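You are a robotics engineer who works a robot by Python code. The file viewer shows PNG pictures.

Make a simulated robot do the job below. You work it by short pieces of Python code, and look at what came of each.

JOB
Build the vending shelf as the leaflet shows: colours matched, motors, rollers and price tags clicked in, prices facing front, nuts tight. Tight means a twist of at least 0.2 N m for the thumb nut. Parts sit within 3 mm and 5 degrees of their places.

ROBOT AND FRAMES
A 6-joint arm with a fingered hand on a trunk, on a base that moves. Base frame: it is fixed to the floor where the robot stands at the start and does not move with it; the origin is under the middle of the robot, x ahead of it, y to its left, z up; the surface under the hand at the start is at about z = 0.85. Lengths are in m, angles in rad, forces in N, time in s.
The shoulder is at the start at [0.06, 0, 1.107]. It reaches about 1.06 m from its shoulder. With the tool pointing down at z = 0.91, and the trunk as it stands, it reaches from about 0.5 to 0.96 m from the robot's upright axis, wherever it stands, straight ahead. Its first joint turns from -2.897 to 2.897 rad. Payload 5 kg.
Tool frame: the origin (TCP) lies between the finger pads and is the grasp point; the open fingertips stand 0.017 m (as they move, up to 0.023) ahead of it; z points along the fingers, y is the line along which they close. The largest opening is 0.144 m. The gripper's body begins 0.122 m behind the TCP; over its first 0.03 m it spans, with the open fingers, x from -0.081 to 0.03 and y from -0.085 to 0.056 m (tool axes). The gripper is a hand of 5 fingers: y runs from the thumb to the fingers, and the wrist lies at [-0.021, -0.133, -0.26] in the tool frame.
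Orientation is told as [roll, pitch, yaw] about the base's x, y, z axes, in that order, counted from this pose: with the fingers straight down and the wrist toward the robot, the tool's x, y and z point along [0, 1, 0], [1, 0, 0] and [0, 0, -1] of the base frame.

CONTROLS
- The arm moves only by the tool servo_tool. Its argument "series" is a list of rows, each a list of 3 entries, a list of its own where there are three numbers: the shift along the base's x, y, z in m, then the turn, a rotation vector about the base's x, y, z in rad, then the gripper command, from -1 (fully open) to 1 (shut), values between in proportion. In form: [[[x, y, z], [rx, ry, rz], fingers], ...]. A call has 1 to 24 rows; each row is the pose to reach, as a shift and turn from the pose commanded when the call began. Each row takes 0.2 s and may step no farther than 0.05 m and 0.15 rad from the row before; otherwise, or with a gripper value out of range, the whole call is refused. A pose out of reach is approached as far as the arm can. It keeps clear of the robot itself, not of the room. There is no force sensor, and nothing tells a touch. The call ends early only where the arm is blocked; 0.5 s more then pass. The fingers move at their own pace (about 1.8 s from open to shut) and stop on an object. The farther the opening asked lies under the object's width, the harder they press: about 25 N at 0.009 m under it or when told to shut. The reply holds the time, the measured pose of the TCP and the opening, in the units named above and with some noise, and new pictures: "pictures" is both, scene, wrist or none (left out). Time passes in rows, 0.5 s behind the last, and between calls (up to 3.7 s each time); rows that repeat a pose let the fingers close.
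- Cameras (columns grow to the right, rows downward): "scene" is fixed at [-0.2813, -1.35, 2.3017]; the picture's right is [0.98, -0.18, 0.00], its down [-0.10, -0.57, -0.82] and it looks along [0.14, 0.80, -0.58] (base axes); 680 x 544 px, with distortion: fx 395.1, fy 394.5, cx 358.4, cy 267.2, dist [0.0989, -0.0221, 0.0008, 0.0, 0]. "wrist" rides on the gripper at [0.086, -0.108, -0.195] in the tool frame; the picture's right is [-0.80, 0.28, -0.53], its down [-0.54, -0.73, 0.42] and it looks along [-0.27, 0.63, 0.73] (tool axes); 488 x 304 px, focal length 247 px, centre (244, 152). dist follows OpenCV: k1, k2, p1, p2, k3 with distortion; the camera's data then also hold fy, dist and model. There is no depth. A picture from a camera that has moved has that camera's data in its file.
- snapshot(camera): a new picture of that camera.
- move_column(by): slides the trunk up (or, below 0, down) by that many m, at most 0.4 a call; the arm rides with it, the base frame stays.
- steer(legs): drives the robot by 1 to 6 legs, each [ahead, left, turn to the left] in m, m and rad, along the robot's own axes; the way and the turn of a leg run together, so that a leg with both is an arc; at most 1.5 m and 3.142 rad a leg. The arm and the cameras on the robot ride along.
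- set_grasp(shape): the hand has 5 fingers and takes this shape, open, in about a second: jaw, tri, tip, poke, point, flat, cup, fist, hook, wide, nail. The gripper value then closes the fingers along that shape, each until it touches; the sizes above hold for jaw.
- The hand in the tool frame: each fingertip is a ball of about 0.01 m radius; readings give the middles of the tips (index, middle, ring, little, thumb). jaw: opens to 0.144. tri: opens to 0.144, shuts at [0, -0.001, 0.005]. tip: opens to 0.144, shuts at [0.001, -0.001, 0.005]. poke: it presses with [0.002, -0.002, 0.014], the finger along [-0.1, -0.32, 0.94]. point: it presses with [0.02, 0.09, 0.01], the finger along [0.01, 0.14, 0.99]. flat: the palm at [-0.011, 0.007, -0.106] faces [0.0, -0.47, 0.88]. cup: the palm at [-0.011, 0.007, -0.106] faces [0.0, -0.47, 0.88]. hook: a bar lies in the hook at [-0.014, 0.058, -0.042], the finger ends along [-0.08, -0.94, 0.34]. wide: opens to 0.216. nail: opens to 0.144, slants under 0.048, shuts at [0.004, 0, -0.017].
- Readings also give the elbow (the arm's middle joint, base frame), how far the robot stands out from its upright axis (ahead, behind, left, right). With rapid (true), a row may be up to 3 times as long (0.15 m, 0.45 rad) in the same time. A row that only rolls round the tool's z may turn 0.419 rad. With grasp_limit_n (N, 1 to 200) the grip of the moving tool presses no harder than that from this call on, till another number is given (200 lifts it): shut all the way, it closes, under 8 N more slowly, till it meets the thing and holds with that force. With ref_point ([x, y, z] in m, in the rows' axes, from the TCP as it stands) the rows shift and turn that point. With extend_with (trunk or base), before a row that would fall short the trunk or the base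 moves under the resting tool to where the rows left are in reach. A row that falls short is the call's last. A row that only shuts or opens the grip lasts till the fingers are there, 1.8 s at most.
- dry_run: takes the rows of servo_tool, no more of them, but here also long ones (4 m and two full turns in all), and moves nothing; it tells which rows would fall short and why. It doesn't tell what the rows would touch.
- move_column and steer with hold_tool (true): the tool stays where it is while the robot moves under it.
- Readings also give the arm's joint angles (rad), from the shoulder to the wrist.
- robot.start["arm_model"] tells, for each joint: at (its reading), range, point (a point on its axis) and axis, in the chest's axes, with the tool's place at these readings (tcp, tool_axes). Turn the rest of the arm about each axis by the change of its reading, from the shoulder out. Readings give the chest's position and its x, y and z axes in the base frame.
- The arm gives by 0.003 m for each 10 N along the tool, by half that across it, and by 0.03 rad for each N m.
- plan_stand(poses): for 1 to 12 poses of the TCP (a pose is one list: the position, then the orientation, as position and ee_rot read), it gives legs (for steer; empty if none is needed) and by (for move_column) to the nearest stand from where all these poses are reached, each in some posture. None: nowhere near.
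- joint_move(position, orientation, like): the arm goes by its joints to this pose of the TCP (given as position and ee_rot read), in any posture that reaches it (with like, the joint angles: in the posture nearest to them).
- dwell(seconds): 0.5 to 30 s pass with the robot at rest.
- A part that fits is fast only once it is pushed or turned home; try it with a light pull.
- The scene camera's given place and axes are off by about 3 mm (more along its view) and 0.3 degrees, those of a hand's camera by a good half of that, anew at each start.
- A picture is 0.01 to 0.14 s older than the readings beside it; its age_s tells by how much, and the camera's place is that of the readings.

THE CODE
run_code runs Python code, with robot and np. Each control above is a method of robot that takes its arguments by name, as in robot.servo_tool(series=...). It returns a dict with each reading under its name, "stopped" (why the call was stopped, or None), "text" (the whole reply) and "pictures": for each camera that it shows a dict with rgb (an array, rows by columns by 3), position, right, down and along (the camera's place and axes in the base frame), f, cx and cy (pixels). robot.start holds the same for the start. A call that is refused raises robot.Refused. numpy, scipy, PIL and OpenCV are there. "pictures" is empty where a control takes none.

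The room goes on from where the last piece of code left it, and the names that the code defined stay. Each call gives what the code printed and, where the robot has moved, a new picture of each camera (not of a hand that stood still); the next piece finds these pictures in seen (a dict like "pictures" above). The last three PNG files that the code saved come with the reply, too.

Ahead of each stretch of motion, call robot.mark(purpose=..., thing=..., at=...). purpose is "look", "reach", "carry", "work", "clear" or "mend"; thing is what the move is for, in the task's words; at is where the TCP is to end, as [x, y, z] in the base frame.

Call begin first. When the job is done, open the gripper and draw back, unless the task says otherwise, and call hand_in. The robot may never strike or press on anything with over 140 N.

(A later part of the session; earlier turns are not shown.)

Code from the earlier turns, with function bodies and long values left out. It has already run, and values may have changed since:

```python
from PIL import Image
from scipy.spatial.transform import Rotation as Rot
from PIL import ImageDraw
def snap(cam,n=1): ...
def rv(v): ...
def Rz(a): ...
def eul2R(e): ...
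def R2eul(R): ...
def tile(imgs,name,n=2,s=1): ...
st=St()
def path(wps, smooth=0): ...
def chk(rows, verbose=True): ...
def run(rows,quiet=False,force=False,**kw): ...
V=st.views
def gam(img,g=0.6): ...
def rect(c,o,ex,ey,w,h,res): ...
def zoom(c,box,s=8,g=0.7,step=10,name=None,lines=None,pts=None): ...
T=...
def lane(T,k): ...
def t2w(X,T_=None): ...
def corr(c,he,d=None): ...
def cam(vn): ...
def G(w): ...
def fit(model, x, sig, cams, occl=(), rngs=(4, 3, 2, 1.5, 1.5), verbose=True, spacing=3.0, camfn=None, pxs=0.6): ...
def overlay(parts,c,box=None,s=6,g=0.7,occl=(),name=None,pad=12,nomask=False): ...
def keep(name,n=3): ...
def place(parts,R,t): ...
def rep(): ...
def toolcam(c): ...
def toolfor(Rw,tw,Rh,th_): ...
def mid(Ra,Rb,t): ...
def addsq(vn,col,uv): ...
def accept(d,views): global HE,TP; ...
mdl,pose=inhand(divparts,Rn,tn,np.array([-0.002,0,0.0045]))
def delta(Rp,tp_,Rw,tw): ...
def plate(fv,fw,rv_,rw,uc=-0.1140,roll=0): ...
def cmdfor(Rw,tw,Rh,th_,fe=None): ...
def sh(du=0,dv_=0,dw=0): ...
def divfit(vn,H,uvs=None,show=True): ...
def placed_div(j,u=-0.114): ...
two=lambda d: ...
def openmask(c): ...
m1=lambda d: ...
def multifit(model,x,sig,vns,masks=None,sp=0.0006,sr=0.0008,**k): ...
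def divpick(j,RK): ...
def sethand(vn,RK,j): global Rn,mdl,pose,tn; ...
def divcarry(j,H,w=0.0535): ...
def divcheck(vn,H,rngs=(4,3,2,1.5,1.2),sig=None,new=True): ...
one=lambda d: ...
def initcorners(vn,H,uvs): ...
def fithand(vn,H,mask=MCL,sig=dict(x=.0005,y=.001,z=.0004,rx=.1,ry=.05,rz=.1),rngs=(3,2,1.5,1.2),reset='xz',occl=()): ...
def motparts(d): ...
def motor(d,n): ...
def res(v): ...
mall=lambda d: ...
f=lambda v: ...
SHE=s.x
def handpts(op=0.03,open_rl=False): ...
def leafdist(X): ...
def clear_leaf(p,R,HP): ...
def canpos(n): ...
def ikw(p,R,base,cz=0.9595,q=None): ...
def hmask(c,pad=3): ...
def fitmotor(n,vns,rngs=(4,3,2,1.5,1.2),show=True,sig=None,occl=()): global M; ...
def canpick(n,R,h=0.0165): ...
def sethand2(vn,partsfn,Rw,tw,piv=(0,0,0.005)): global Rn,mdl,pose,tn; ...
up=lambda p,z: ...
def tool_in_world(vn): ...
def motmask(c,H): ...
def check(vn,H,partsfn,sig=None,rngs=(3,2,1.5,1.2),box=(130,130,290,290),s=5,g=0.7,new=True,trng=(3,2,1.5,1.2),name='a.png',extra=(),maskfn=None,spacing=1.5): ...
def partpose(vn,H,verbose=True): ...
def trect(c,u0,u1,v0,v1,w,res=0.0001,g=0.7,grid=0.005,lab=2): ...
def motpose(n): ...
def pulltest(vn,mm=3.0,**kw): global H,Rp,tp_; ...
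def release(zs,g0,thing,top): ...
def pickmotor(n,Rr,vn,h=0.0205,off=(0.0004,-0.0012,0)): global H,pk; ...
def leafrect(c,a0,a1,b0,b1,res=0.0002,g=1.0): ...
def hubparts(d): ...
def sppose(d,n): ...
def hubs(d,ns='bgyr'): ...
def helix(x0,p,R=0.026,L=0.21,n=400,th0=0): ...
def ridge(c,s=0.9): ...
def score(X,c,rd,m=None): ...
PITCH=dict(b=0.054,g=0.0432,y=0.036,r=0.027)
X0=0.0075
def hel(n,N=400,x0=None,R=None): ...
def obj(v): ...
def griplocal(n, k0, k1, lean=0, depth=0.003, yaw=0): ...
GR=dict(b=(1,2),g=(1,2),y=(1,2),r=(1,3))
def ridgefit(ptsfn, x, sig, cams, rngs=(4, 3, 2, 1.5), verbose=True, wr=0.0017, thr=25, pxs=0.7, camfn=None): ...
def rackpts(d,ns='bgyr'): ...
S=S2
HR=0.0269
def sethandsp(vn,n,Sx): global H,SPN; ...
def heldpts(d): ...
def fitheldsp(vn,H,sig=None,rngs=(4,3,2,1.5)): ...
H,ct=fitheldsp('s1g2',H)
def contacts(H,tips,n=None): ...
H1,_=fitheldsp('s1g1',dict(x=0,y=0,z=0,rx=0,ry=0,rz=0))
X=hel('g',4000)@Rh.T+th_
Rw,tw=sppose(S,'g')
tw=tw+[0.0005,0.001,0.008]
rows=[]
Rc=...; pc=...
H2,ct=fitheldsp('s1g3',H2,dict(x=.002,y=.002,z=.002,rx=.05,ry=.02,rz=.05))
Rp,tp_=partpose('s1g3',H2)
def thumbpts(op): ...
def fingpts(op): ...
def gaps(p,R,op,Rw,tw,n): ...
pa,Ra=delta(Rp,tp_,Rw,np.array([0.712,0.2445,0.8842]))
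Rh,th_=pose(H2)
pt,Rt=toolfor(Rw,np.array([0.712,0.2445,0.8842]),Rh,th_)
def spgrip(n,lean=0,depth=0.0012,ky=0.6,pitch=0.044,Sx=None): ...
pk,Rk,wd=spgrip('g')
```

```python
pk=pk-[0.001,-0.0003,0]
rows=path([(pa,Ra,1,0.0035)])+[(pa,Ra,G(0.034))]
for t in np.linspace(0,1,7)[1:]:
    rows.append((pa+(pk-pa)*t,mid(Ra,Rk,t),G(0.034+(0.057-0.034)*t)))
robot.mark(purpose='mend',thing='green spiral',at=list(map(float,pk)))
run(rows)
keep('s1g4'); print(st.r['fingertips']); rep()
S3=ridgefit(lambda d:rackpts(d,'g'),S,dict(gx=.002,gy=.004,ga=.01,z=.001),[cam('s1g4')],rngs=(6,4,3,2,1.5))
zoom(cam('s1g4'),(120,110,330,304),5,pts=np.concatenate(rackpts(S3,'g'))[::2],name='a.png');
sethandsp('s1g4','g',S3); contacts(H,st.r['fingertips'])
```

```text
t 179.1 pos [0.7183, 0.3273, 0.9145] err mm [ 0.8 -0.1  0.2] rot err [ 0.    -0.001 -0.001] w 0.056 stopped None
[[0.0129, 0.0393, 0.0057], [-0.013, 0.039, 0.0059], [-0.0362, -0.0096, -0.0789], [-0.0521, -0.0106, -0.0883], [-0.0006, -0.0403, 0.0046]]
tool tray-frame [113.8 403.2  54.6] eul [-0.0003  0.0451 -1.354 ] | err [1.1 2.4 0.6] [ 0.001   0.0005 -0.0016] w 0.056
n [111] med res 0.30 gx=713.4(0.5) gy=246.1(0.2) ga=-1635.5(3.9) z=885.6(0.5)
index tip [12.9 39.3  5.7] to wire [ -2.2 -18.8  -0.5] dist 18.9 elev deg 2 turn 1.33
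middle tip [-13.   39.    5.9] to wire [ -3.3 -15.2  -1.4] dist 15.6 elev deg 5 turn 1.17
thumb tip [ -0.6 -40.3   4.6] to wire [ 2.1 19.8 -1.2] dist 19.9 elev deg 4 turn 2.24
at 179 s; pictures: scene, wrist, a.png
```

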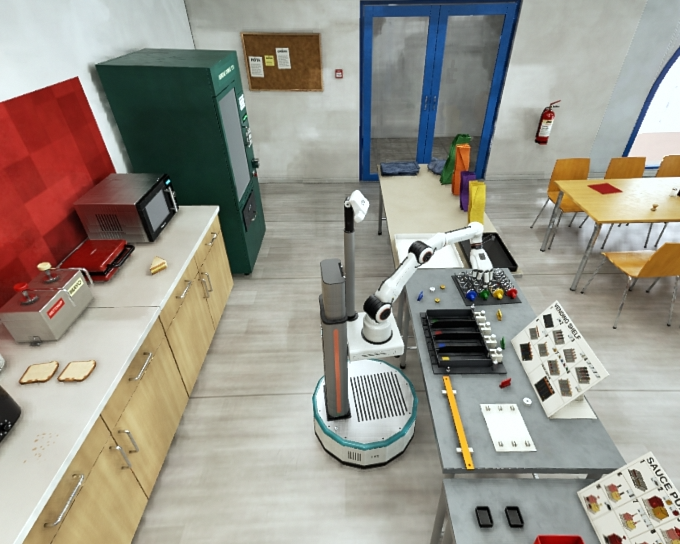

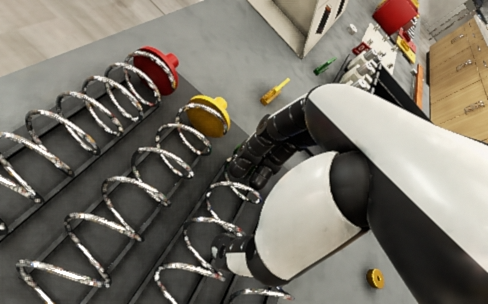

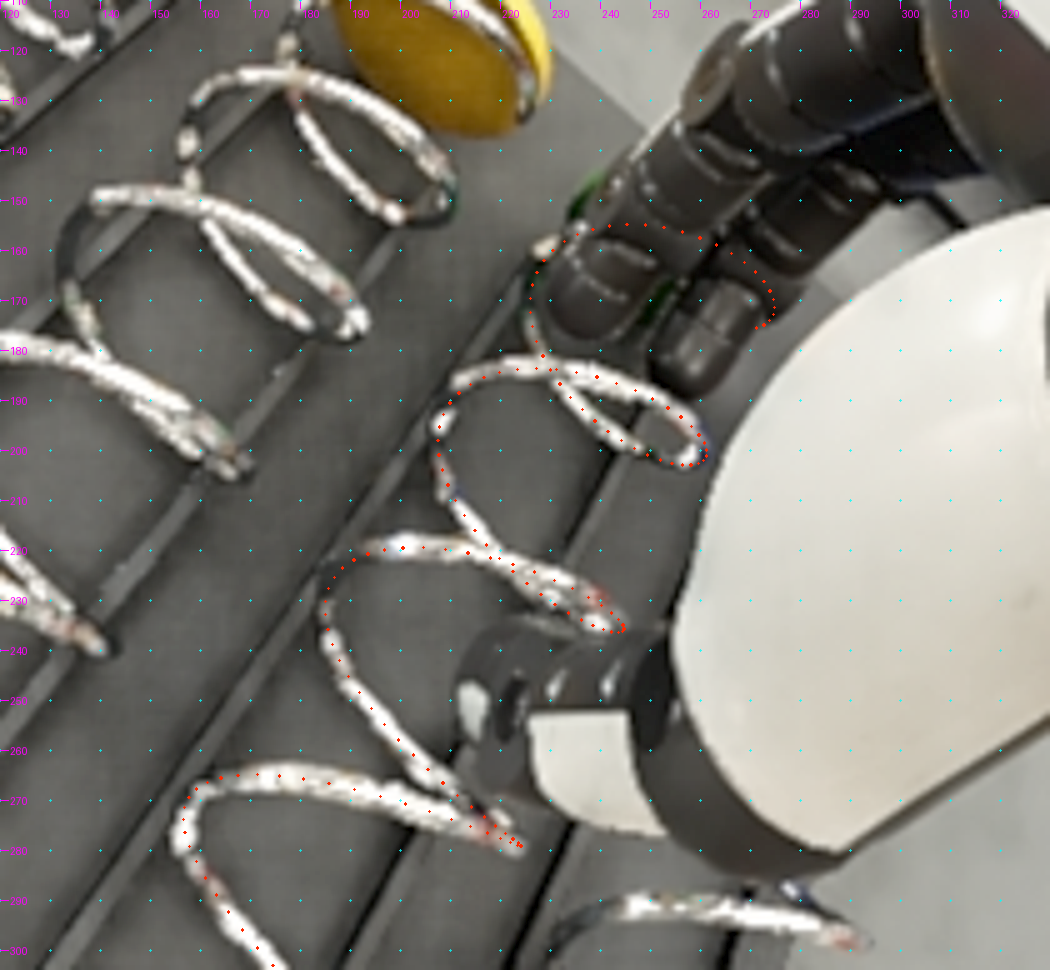

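```python
Rk2=st.R@rv(np.array([0.02,0,0]))
robot.mark(purpose='reach',thing='green spiral',at=list(map(float,st.p)))
run([(st.p,Rk2,st.g),(st.p,Rk2,1)],grasp_limit_n=10)
keep('s1g5'); H,ct=fitheldsp('s1g5',H,dict(x=.001,y=.003,z=.001,rx=.03,ry=.01,rz=.03)); contacts(H,st.r['fingertips'])
robot.mark(purpose='carry',thing='green spiral',at=list(map(float,t2w([-0.085,lane(T,0),0.06]))))
run(path([(st.p+[0,0,0.012],None,1,0.004)]))
keep('s1g6'); H,ct=fitheldsp('s1g6',H,dict(x=.001,y=.003,z=.001,rx=.05,ry=.01,rz=.03),rngs=(6,4,3,2,1.5)); partpose('s1g6',H); contacts(H,st.r['fingertips'])
zoom(ct,(120,110,330,304),5,pts=heldpts(H)[0][::2],name='a.png');
```

```text
t 180.3 pos [0.719, 0.3255, 0.9154] err mm [ 1.5 -1.9  1.1] rot err [-0.002 -0.002 -0.003] w 0.0417 stopped None
n [94] med res 0.26 x=-0.4(0.4) y=-3.5(0.2) z=-1.1(0.7) rx=-10.0(6.4) ry=-0.9(9.7) rz=7.6(5.0)
index tip [11.7 27.6  6.5] to wire [ -0.2 -10.7  -1.8] dist 10.8 elev deg 10 turn 1.34
middle tip [-12.7  31.4   6.3] to wire [ -3.5 -11.3  -3.4] dist 12.3 elev deg 16 turn 1.17
thumb tip [ -0.5 -34.7   4.1] to wire [ 1.  10.8 -1.5] dist 10.9 elev deg 8 turn 2.24
t 181.4 pos [0.7192, 0.3276, 0.9291] err mm [1.7 0.2 2.8] rot err [-0.002 -0.004 -0.003] w 0.0357 stopped None
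n [77] med res 0.46 x=-4.6(0.5) y=-4.6(0.2) z=0.2(0.8) rx=-2.8(7.4) ry=-11.3(9.7) rz=71.9(6.8)
part at [108.6 321.7  37. ] rot [ 0.0004  0.0188 -1.5645]
index tip [11.3 20.7  5.1] to wire [-2.7 -4.3  3. ] dist 5.9 elev deg -31 turn 1.36
middle tip [-12.4  26.7   5.1] to wire [-0.9 -9.4 -3.4] dist 10.0 elev deg 20 turn 1.23
thumb tip [  1.2 -24.    3.4] to wire [-0.1 -1.1  0.3] dist 1.1 elev deg -13 turn 2.26
at 181 s; pictures: scene, wrist, a.png
```

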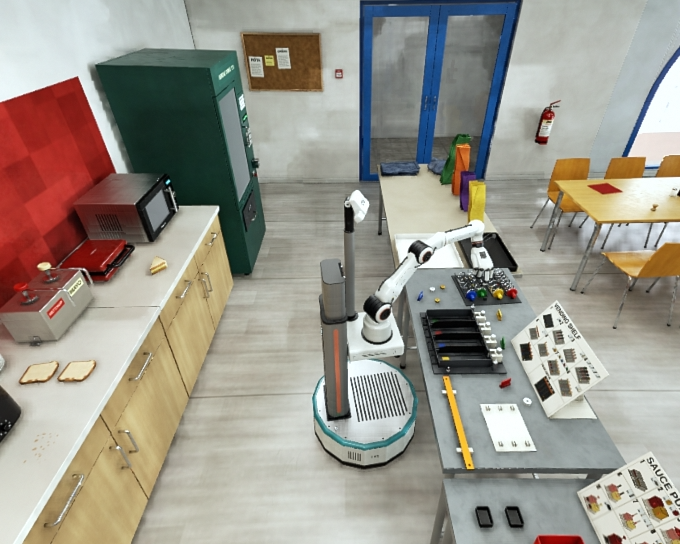

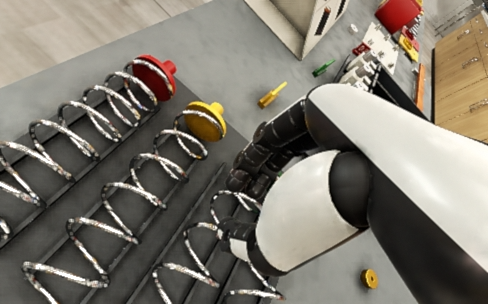

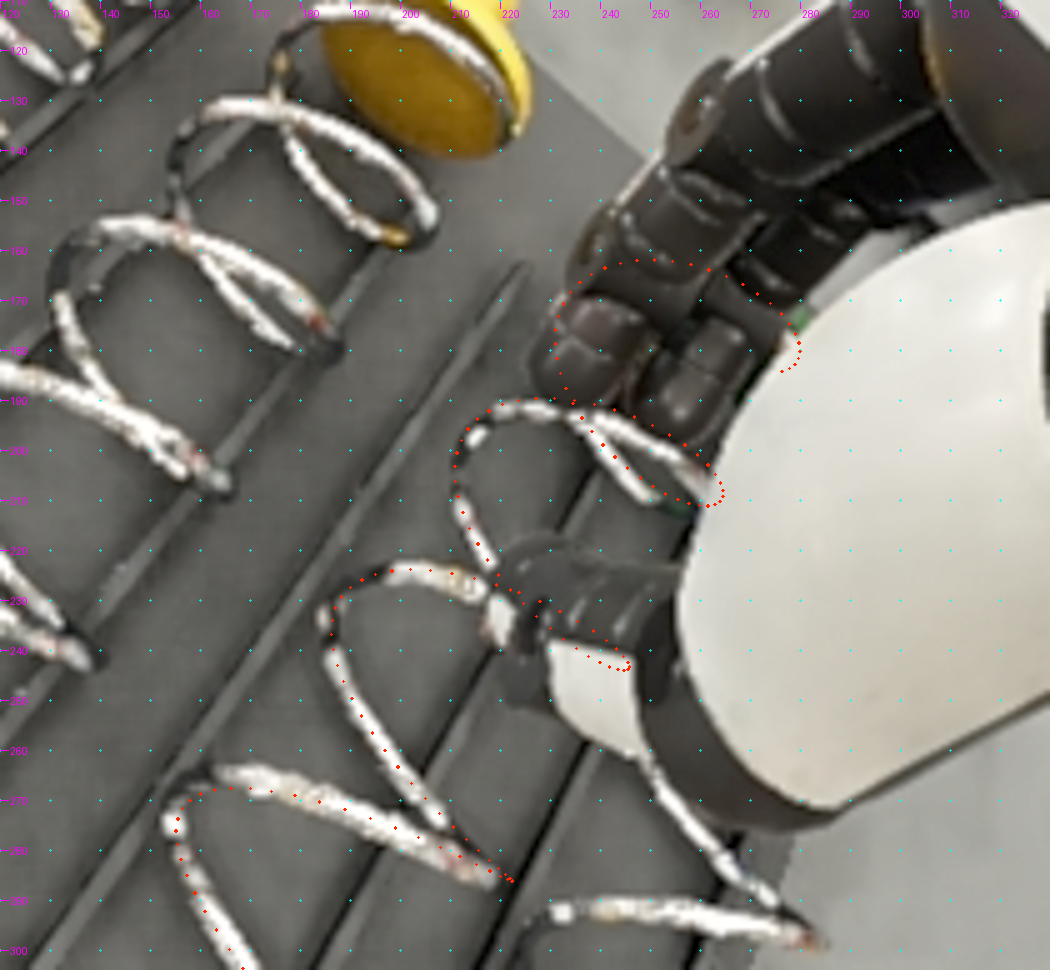

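```python
r=robot.snapshot(camera='wrist'); print(r['text'][:1500])
keep('s1g7')
S4=dict(S3); S4['gy']+=0.003
S4=ridgefit(lambda d:rackpts(d,'g'),S4,dict(gx=.003,gy=.005,ga=.03,z=.003),[cam('s1g7')],rngs=(7,6,4,3,2,1.5))
tile([zoom(cam('s1g5'),(140,130,300,304),5),zoom(cam('s1g7'),(140,130,300,304),5,pts=np.concatenate(rackpts(S4,'g'))[::3])],'a.png',2)
sc=corr(snap('scene',6),SHE); zoom(sc,(440,235,530,310),10,0.7,name='b.png',pts=np.concatenate([q.v for q in hubs(S4)]));
```

```text
taken
n [85] med res 0.32 gx=699.5(0.8) gy=248.4(0.3) ga=-1719.0(5.7) z=892.1(0.8)
at 181 s; pictures: a.png, b.png
```

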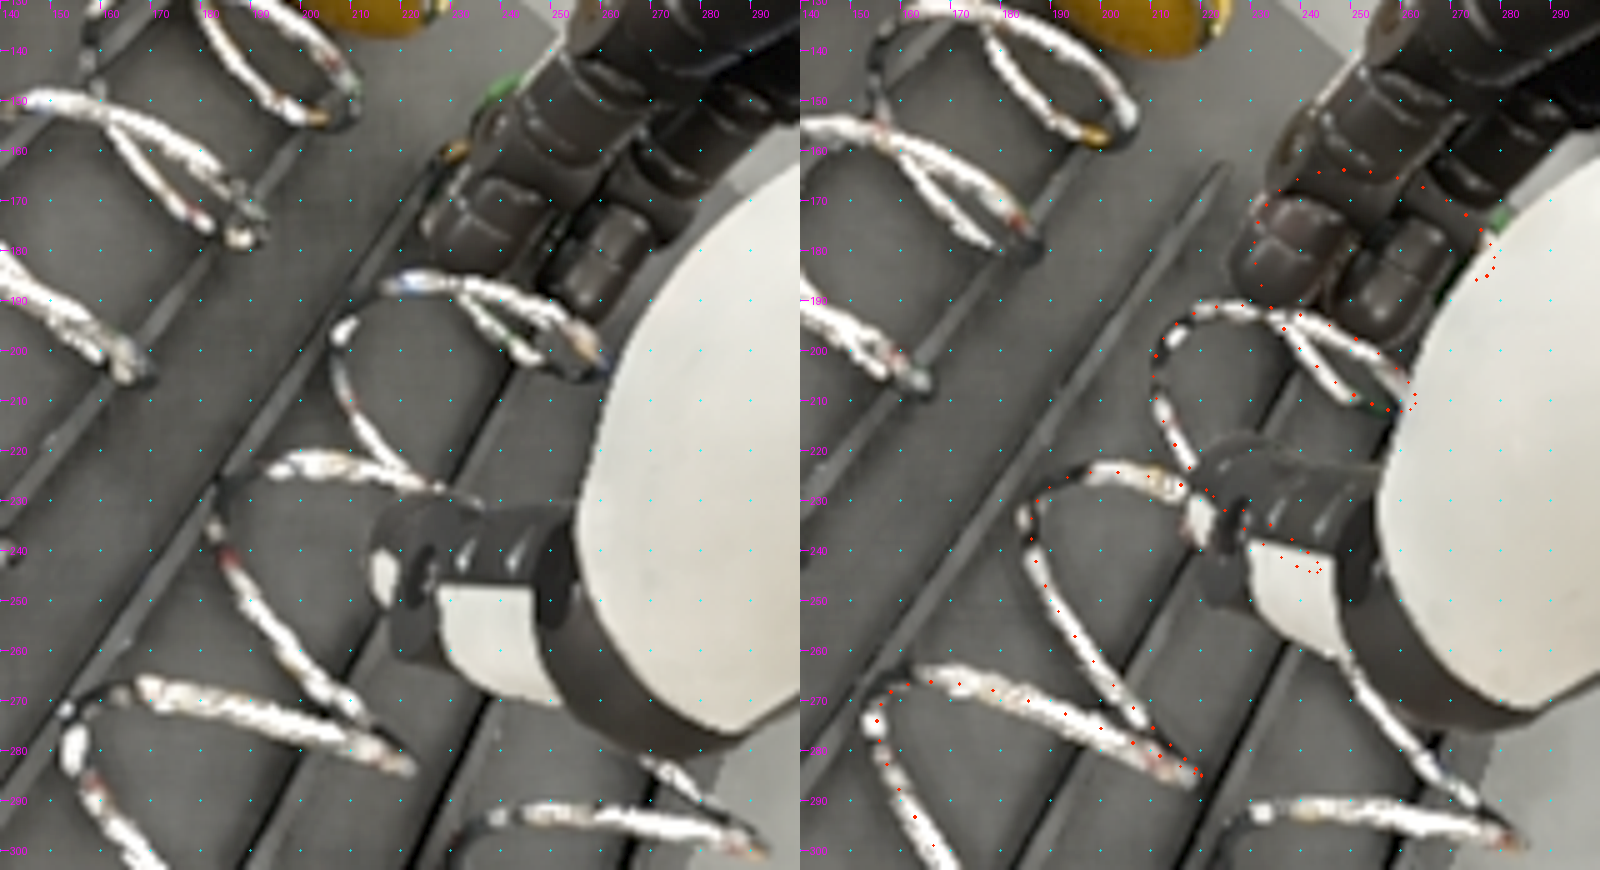

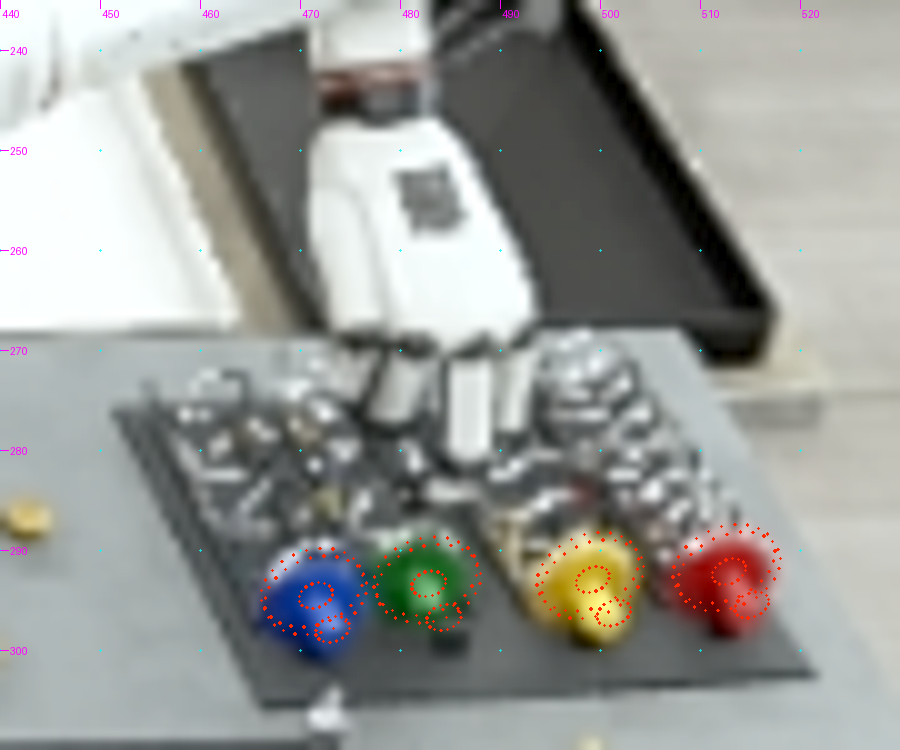

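```python
sc=corr(snap('scene',12),SHE)
ct=toolcam(V['s1g7']); ct['mask']=hmask(V['s1g7'],0); rd=ridge(ct,1.3); best=[]
for rx in np.arange(-0.5,0.3,0.05):
  for rz in np.arange(-0.1,0.25,0.05):
   for y in np.arange(-0.016,0.01,0.002):
    for z in np.arange(-0.008,0.021,0.004):
      for x in (-0.008,-0.004,0,0.004):
        d=dict(x=x,y=y,z=z,rx=rx,ry=0,rz=rz); a,b=score(heldpts(d)[0][::2],ct,rd,ct['mask']); best.append((a/(b+10),rx,rz,x,y,z))
best.sort(reverse=True); print(np.round(best[:6],3))
_,rx,rz,x,y,z=best[0]
H2,ct=fitheldsp('s1g7',dict(x=x,y=y,z=z,rx=rx,ry=0,rz=rz),dict(x=.004,y=.004,z=.004,rx=.1,ry=.1,rz=.1),rngs=(4,3,2,1.5))
Rp,tp_=partpose('s1g7',H2); print(Rp.round(3),tp_); contacts(H2,st.r['fingertips'])
X=hel('g')@Rp.T+tp_; print('lowest wire z per turn',[round(X[i*80:(i+1)*80,2].min(),4) for i in range(5)])
tile([zoom(ct,(140,130,300,304),5,pts=heldpts(H2)[0][::2]),zoom(sc,(455,265,515,310),14,0.7),],'a.png',2)
zoom(sc,(455,265,515,310),14,0.7,pts=np.concatenate([q.v for q in place(hubparts(S),Rp,tp_)]+[q.v for q in hubs(S,'by')]),name='b.png');
```

```text
[[39.835 -0.05   0.1   -0.008 -0.004  0.008]
 [38.246 -0.05   0.15  -0.008 -0.004  0.008]
 [34.834 -0.1    0.15  -0.008 -0.004  0.012]
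 [34.3   -0.     0.1   -0.008 -0.004  0.004]
 [34.175 -0.1    0.15  -0.008 -0.002  0.016]
 [33.784 -0.05   0.1   -0.008 -0.002  0.012]]
n [97] med res 0.24 x=-8.0(2.2) y=-3.7(0.2) z=8.4(0.9) rx=-46.4(17.7) ry=2.4(82.8) rz=115.0(8.0)
part at [102.1 319.7  32. ] rot [-0.0169 -0.0282 -1.6083]
[[-0.181  0.984 -0.002]
 [-0.983 -0.18   0.029]
 [ 0.028  0.008  1.   ]] [0.6954 0.2487 0.8924]
index tip [11.3 20.7  5.1] to wire [-7.5 -2.8  9.8] dist 12.6 elev deg -51 turn 1.36
middle tip [-12.4  26.7   5.1] to wire [-0.1 -9.   3.8] dist 9.8 elev deg -23 turn 1.26
thumb tip [  1.2 -24.    3.4] to wire [-1.1  0.   9.5] dist 9.6 elev deg -83 turn 2.27
lowest wire z per turn [np.float64(0.8643), np.float64(0.8631), np.float64(0.8619), np.float64(0.8607), np.float64(0.8594)]
at 181 s; pictures: a.png, b.png
```

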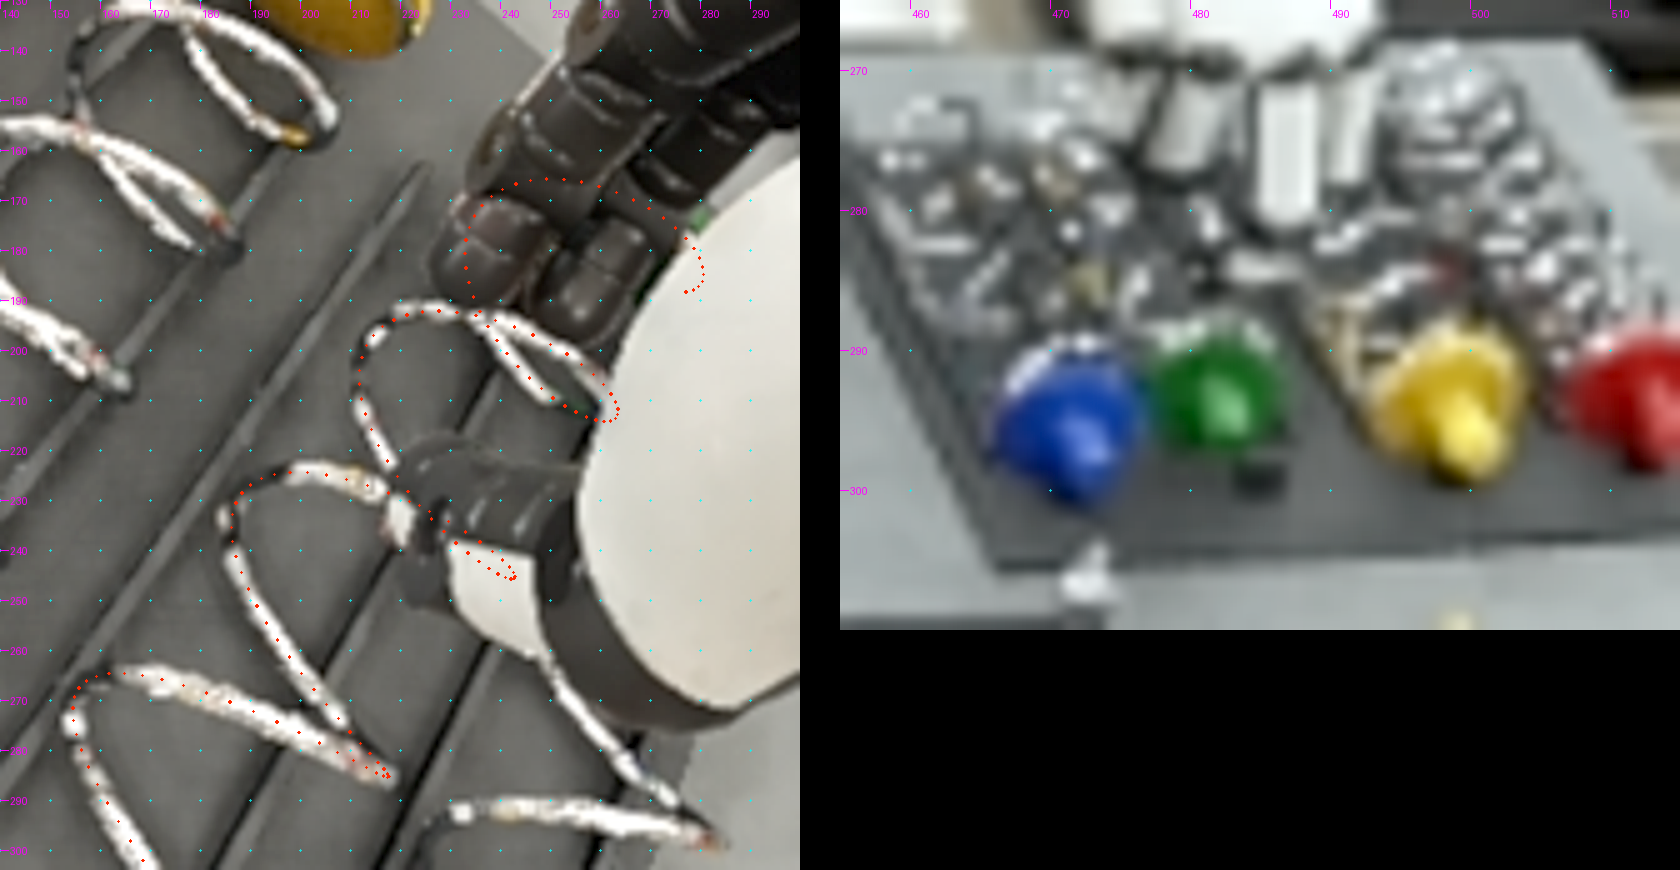

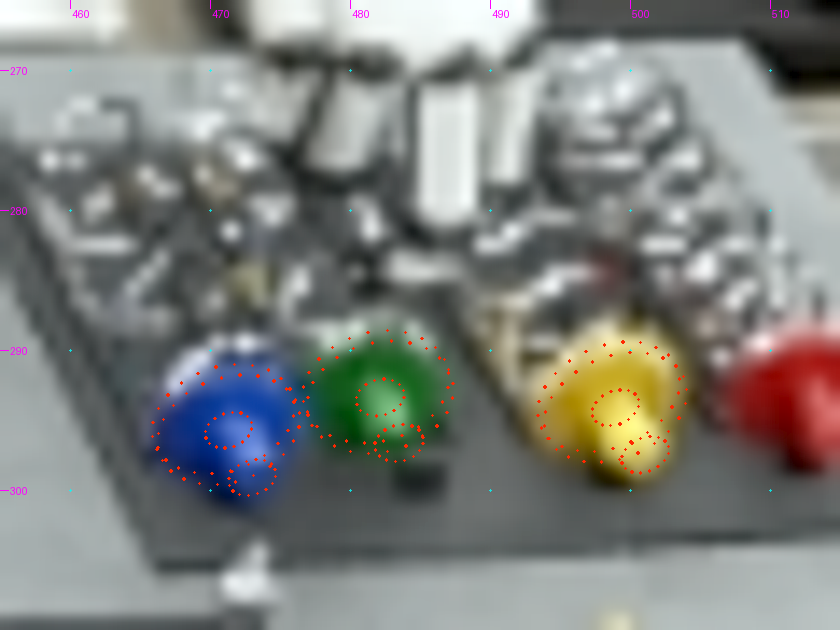

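```python
def planeview(vn,x,y0,y1,z0,z1,res=0.0003,g=0.6):
    ct=toolcam(V[vn]); img=rect(ct,[x,y0,z0],np.array([0,1,0.]),np.array([0,0,1.]),y1-y0,z1-z0,res)
    im=Image.fromarray(gam(img,g)); d=ImageDraw.Draw(im,'RGBA')
    for y in np.arange(np.ceil(y0*100),y1*100):
        d.text(((y/100-y0)/res,2),'%d'%(y*10),fill=(255,0,255,255))
        for z in np.arange(np.ceil(z0*100),z1*100):
            a,b=(y/100-y0)/res,(z/100-z0)/res; d.ellipse([a-1,b-1,a+1,b+1],fill=(0,255,255,255))
    for z in np.arange(np.ceil(z0*100),z1*100): d.text((2,(z/100-z0)/res),'%d'%(z*10),fill=(255,0,255,255))
    for i in (0,4):
        t=V[vn]['tips'][i]; a,b=(t[1]-y0)/res,(t[2]-z0)/res; d.ellipse([a-4,b-4,a+4,b+4],fill=(255,0,0,255))
    return np.array(im)
tile([planeview(v,x,-0.12,0.12,-0.1,0.06) for v in ['m2g0','s1g4','m0'] for x in (0.0,0.012)],'a.png',2)
```

```text
at 181 s; pictures: a.png
```

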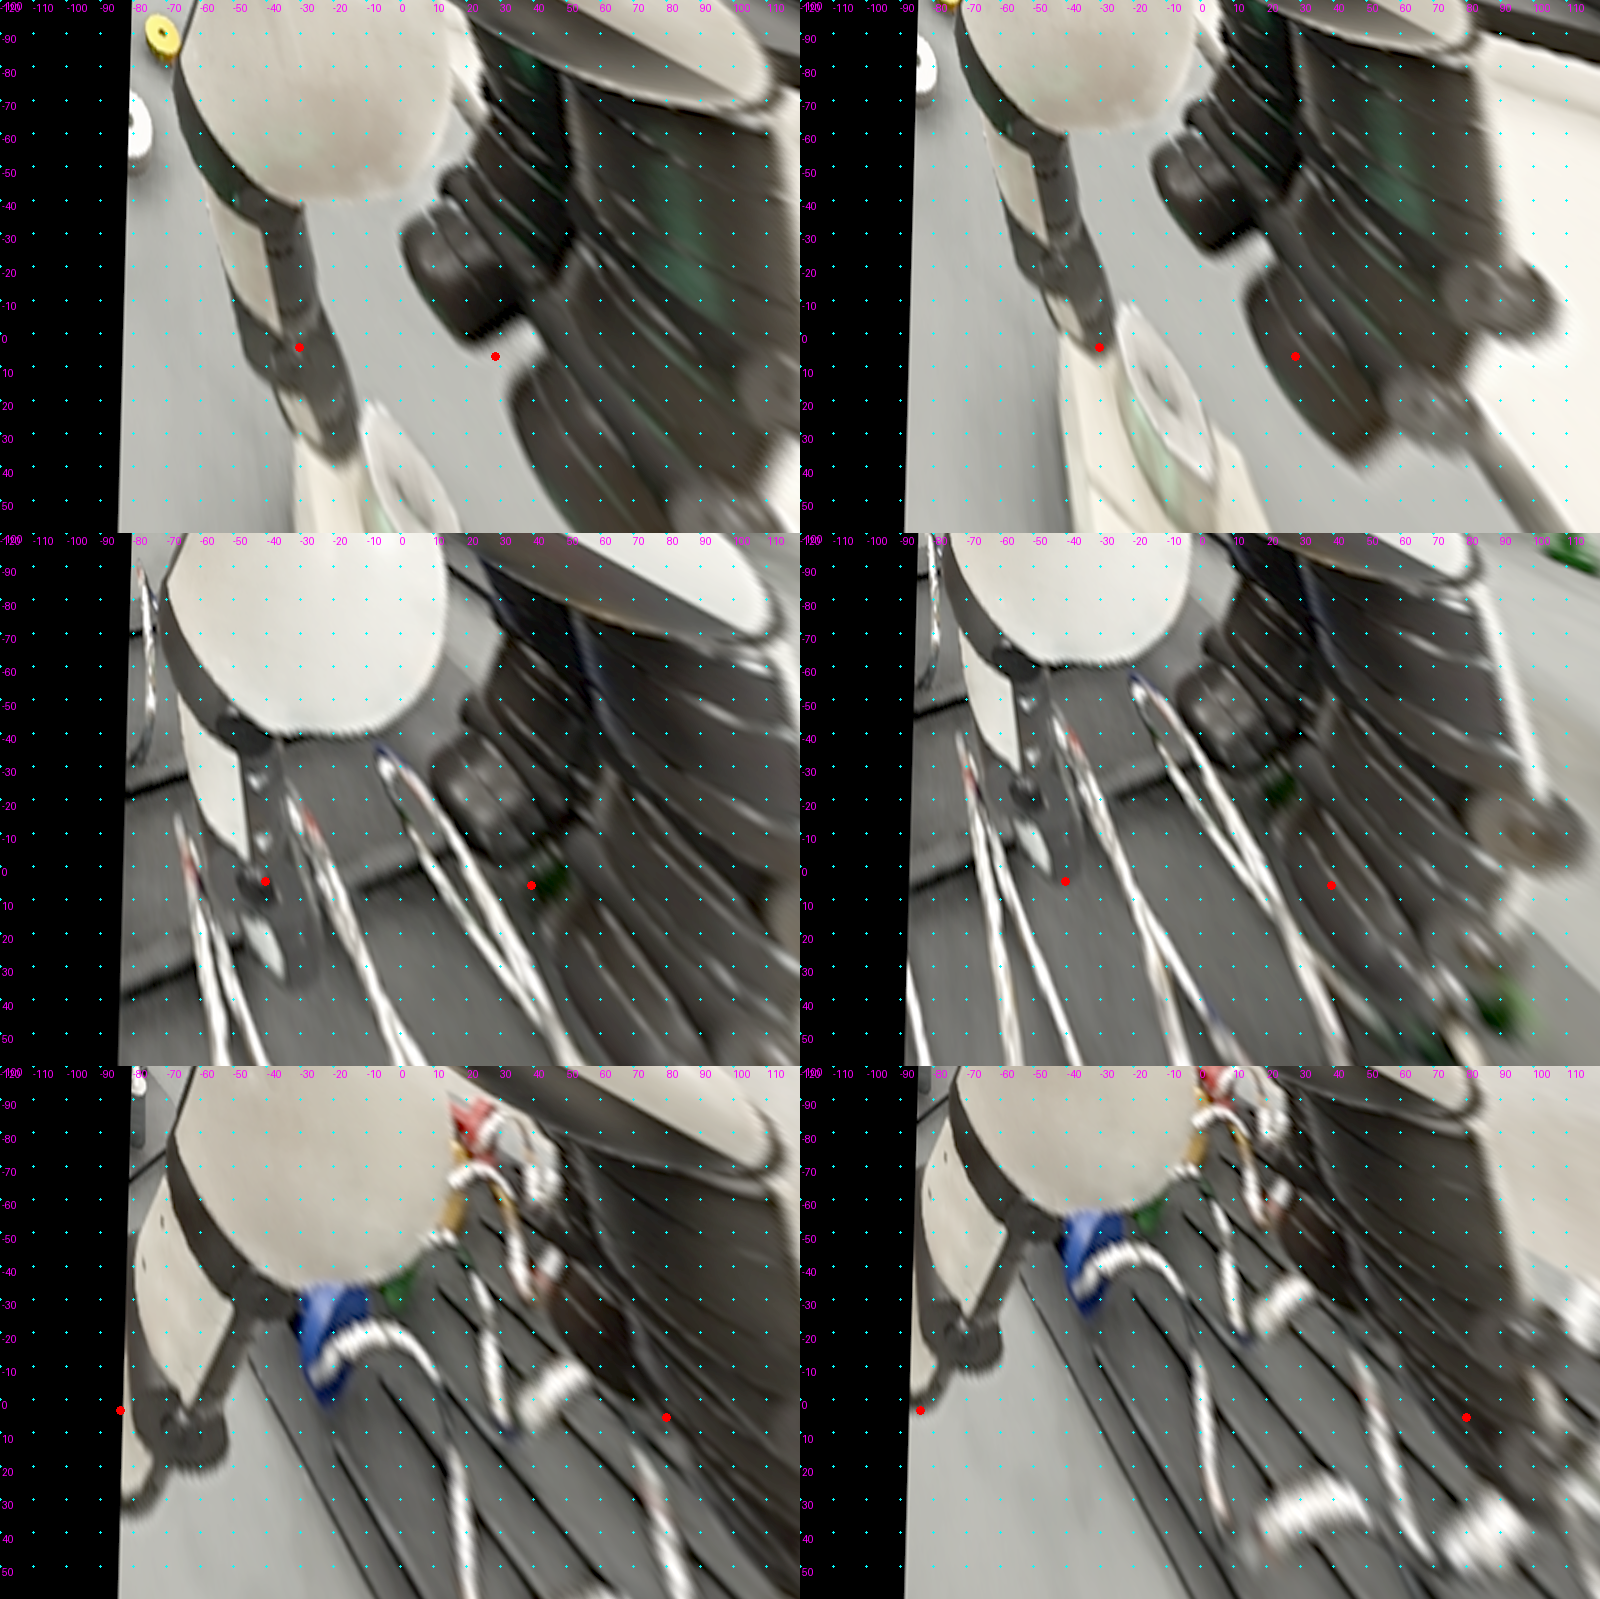

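```python
def spgrip2(n,k0,k1,Rw,tw,lean=0,depth=0.009,ky=0.5,pitch=0.05):
    # fingers centred on the top of arc k0, thumb on arc k1; returns tool pose and span
    p=PITCH[n]; be=ky*np.arctan(p/2/np.pi/HR); th=np.pi/2-lean
    Rl=rv(np.array([lean,0,0]))@eul2R([0,0,be]); xf=-X0-p*(k0+th/2/np.pi)
    L=(k1-k0)*p*0.985
    c=np.array([xf,0,0])-Rl[:,2]*(HR-depth)-Rl[:,1]*L/2
    Rl2=Rl@rv(np.array([pitch,0,0]))
    return Rw@(c-Rl2@[0,0,0.005])+tw,Rw@Rl2,L+0.0034
pk,Rk,wd=spgrip2('g',1,3,*sppose(S,'g')); print(pk,wd)
g1=G(wd+0.010)
robot.mark(purpose='mend',thing='green spiral',at=list(map(float,pk)))
a=st.p+[0.003,0,0.0]
rows=[(a,st.R,G(0.045)),(a+[0,0,0.004],st.R,G(0.052))]+[(up(a,0.942),st.R,G(0.06)),(up(pk*0.5+a*0.5,0.945),mid(st.R,Rk,.5),g1),(up(pk,0.942),Rk,g1)]
run(rows)
keep('s1g8'); print(st.r['fingertips']); rep()
best=[]; c=cam('s1g8'); rd=ridge(c,1.2); m=hmask(c,1)
for dx in np.arange(-0.02,0.011,0.002):
  for dy in np.arange(-0.01,0.012,0.002):
    for da in np.arange(-0.12,0.05,0.02):
      d=dict(S); d['gx']+=dx; d['gy']+=dy; d['ga']+=da; d['z']=0.885; s=score(rackpts(d,'g')[0][::2],c,rd,m); best.append((s[0]/(s[1]+10),dx,dy,da))
best.sort(reverse=True); print(np.round(best[:3],3)); d=dict(S); d['gx']+=best[0][1]; d['gy']+=best[0][2]; d['ga']+=best[0][3]; d['z']=0.885
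S3=ridgefit(lambda d:rackpts(d,'g'),d,dict(gx=.003,gy=.004,ga=.03,z=.002),[c])
zoom(c,(120,90,330,304),5,pts=np.concatenate(rackpts(S3,'g'))[::2],name='a.png');
```

```text
[0.7148 0.3481 0.9065] 0.088504
t 182.9 pos [0.7161, 0.3468, 0.943] err mm [ 1.3 -1.3  1. ] rot err [ 0.001 -0.002 -0.002] w 0.0949 stopped None
[[0.0124, 0.058, 0.0059], [-0.0122, 0.0591, 0.0049], [-0.0346, -0.0094, -0.0828], [-0.0517, -0.0121, -0.0897], [-0.0001, -0.0586, 0.0041]]
tool tray-frame [108.5 420.9  81.7] eul [ 0.0033  0.0496 -1.3813] | err [ 1.5  0.  -0. ] [ 0.0003 -0.0033 -0.0041] w 0.0949
[[38.44   0.004 -0.004  0.   ]
 [38.03   0.006 -0.004  0.02 ]
 [33.763  0.002 -0.004 -0.02 ]]
n [171] med res 0.25 gx=716.6(0.4) gy=241.0(0.1) ga=-1642.9(2.6) z=885.5(0.4)
at 183 s; pictures: scene, wrist, a.png
```

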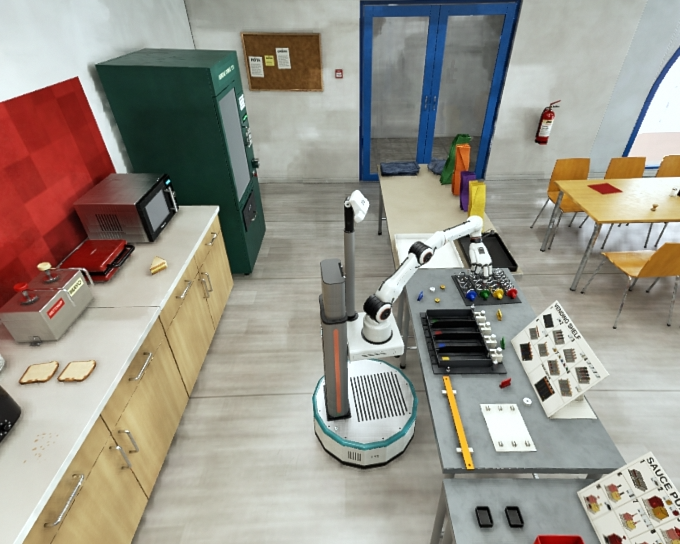

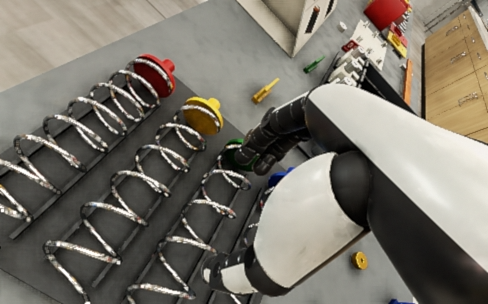

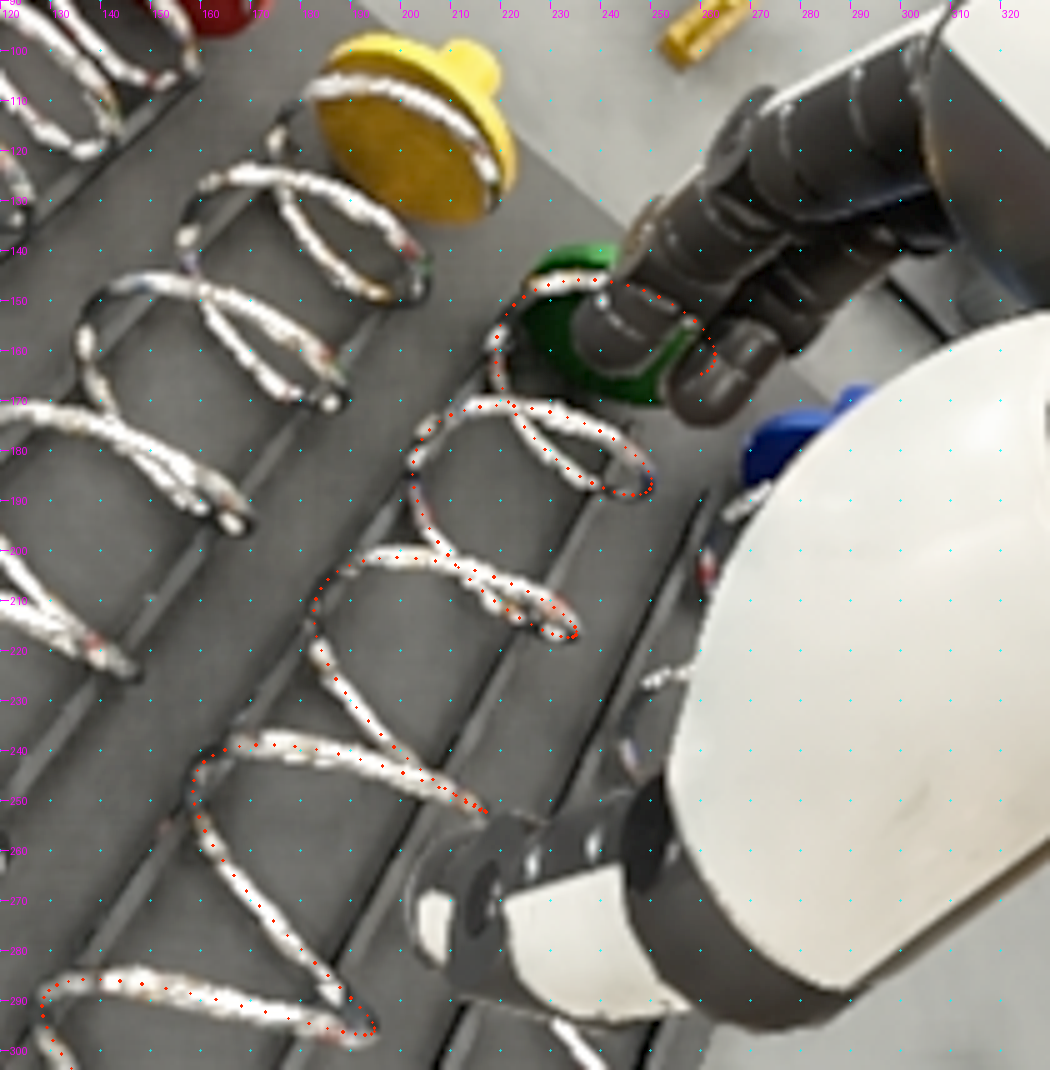

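```python
def sppose(d,n): return Rz(d[n+'a'])@rv(np.array([d.get(n+'r',0),0,0])),np.array([d[n+'x'],d[n+'y'],d['z']])
c=cam('s1g8'); c['mask']=hmask(c,1)
S5=dict(S3); S5['gy']=0.246
S5=fit(lambda d:hubs(d,'g'),S5,dict(gy=.006,gx=.001),[c],rngs=(5,4,3,2,1.5,1.2),spacing=1.0)
Sy=fit(lambda d:hubs(d,'y'),S3,dict(yy=.003,yx=.002),[c],rngs=(3,2,1.5,1.2),spacing=1.0)
Sy2=ridgefit(lambda d:rackpts(d,'y'),S3,dict(yx=.003,yy=.004,ya=.03),[c])
tile([zoom(c,(170,85,290,185),7,0.6),overlay(hubs(S5,'g')+hubs(Sy,'y'),c,(170,85,290,185),7,0.6,nomask=True)],'a.png',2)
sc=corr(snap('scene',12),SHE); zoom(sc,(455,262,520,310),14,0.7,name='b.png',pts=np.concatenate([q.v for q in hubs(S5,'g')+hubs(S,'by')]));
```

```text
n [44] med res 0.41 gy=250.9(0.4) gx=716.4(0.4)
n [93] med res 0.21 yy=239.8(0.2) yx=790.5(0.2)
n [216] med res 0.26 yx=790.1(0.3) yy=237.7(0.1) ya=-1647.7(1.9)
at 183 s; pictures: a.png, b.png
```

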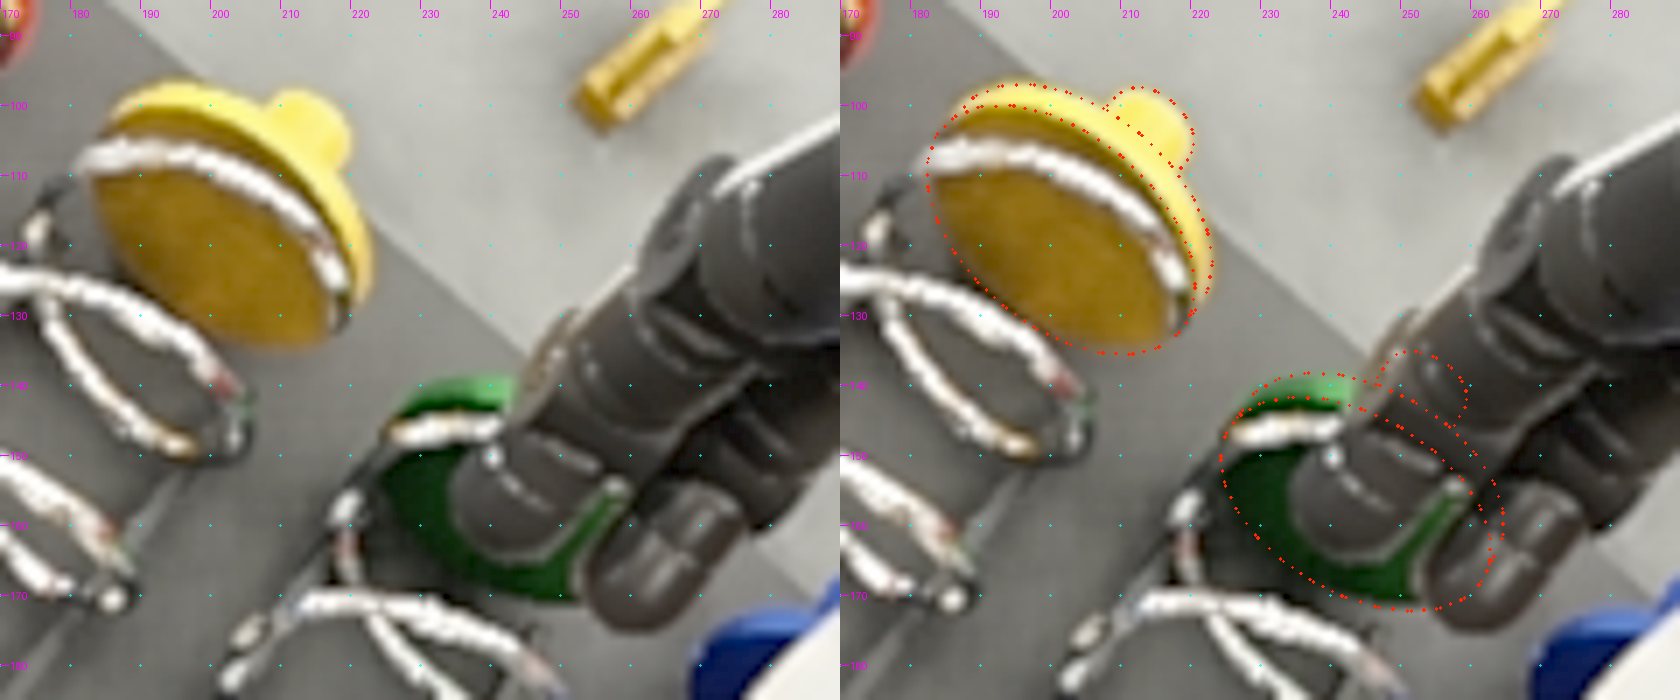

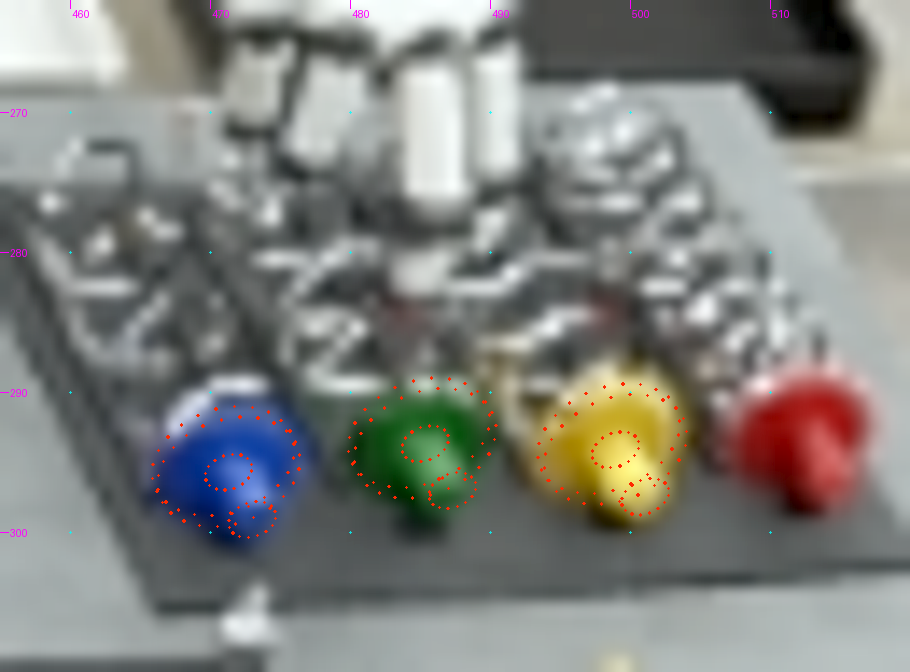

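```python
Se=dict(S3); Se['z']=0.885; Se['gx']=0.716
pk,Rk,wd=spgrip2('g',1,3,*sppose(Se,'g'),lean=-0.15); pk=pk-[0.0012,-0.0003,0]; print(pk)
robot.mark(purpose='reach',thing='green spiral',at=list(map(float,pk)))
rows=path([(pk-0.022*Rk[:,2],Rk,g1,0.02,0.08),(pk,Rk,g1,0.009)])
run(rows+[(pk,Rk,1),(pk,Rk,1)],grasp_limit_n=5)
keep('s1g9'); rep()
S3=ridgefit(lambda d:rackpts(d,'g'),Se,dict(gx=.002,gy=.004,ga=.02,z=.001),[cam('s1g9')],rngs=(6,4,3,2,1.5))
sethandsp('s1g9','g',S3); H,ct=fitheldsp('s1g9',H); contacts(H,st.r['fingertips'])
zoom(ct,(120,90,330,304),5,pts=heldpts(H)[0][::2],name='a.png');
```

```text
[0.7205 0.3456 0.9084]
t 186.1 pos [0.7234, 0.345, 0.9101] err mm [ 2.9 -0.6  1.7] rot err [-0.006  0.001  0.005] w 0.0829 stopped None
tool tray-frame [114.6 419.6  48.9] eul [-0.1507  0.0632 -1.3815] | err [1.5 0.4 0.8] [-0.0051  0.0006  0.0013] w 0.0829
n [130] med res 0.26 gx=714.6(0.4) gy=242.1(0.2) ga=-1652.4(2.5) z=885.8(0.4)
n [143] med res 0.28 x=-0.0(0.4) y=-0.0(0.2) z=-0.3(0.5) rx=4.7(4.8) ry=0.6(18.6) rz=-1.3(2.5)
index tip [12.8 49.   5.5] to wire [ 2.9 -9.7 -5.8] dist 11.6 elev deg 30 turn 1.38
middle tip [-12.4  51.6   6.2] to wire [-6.3 -7.6 -5.9] dist 11.5 elev deg 31 turn 1.16
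thumb tip [ -0.1 -54.2   3.4] to wire [ 0.1 11.4 -4. ] dist 12.1 elev deg 19 turn 3.21
at 186 s; pictures: scene, wrist, a.png
```

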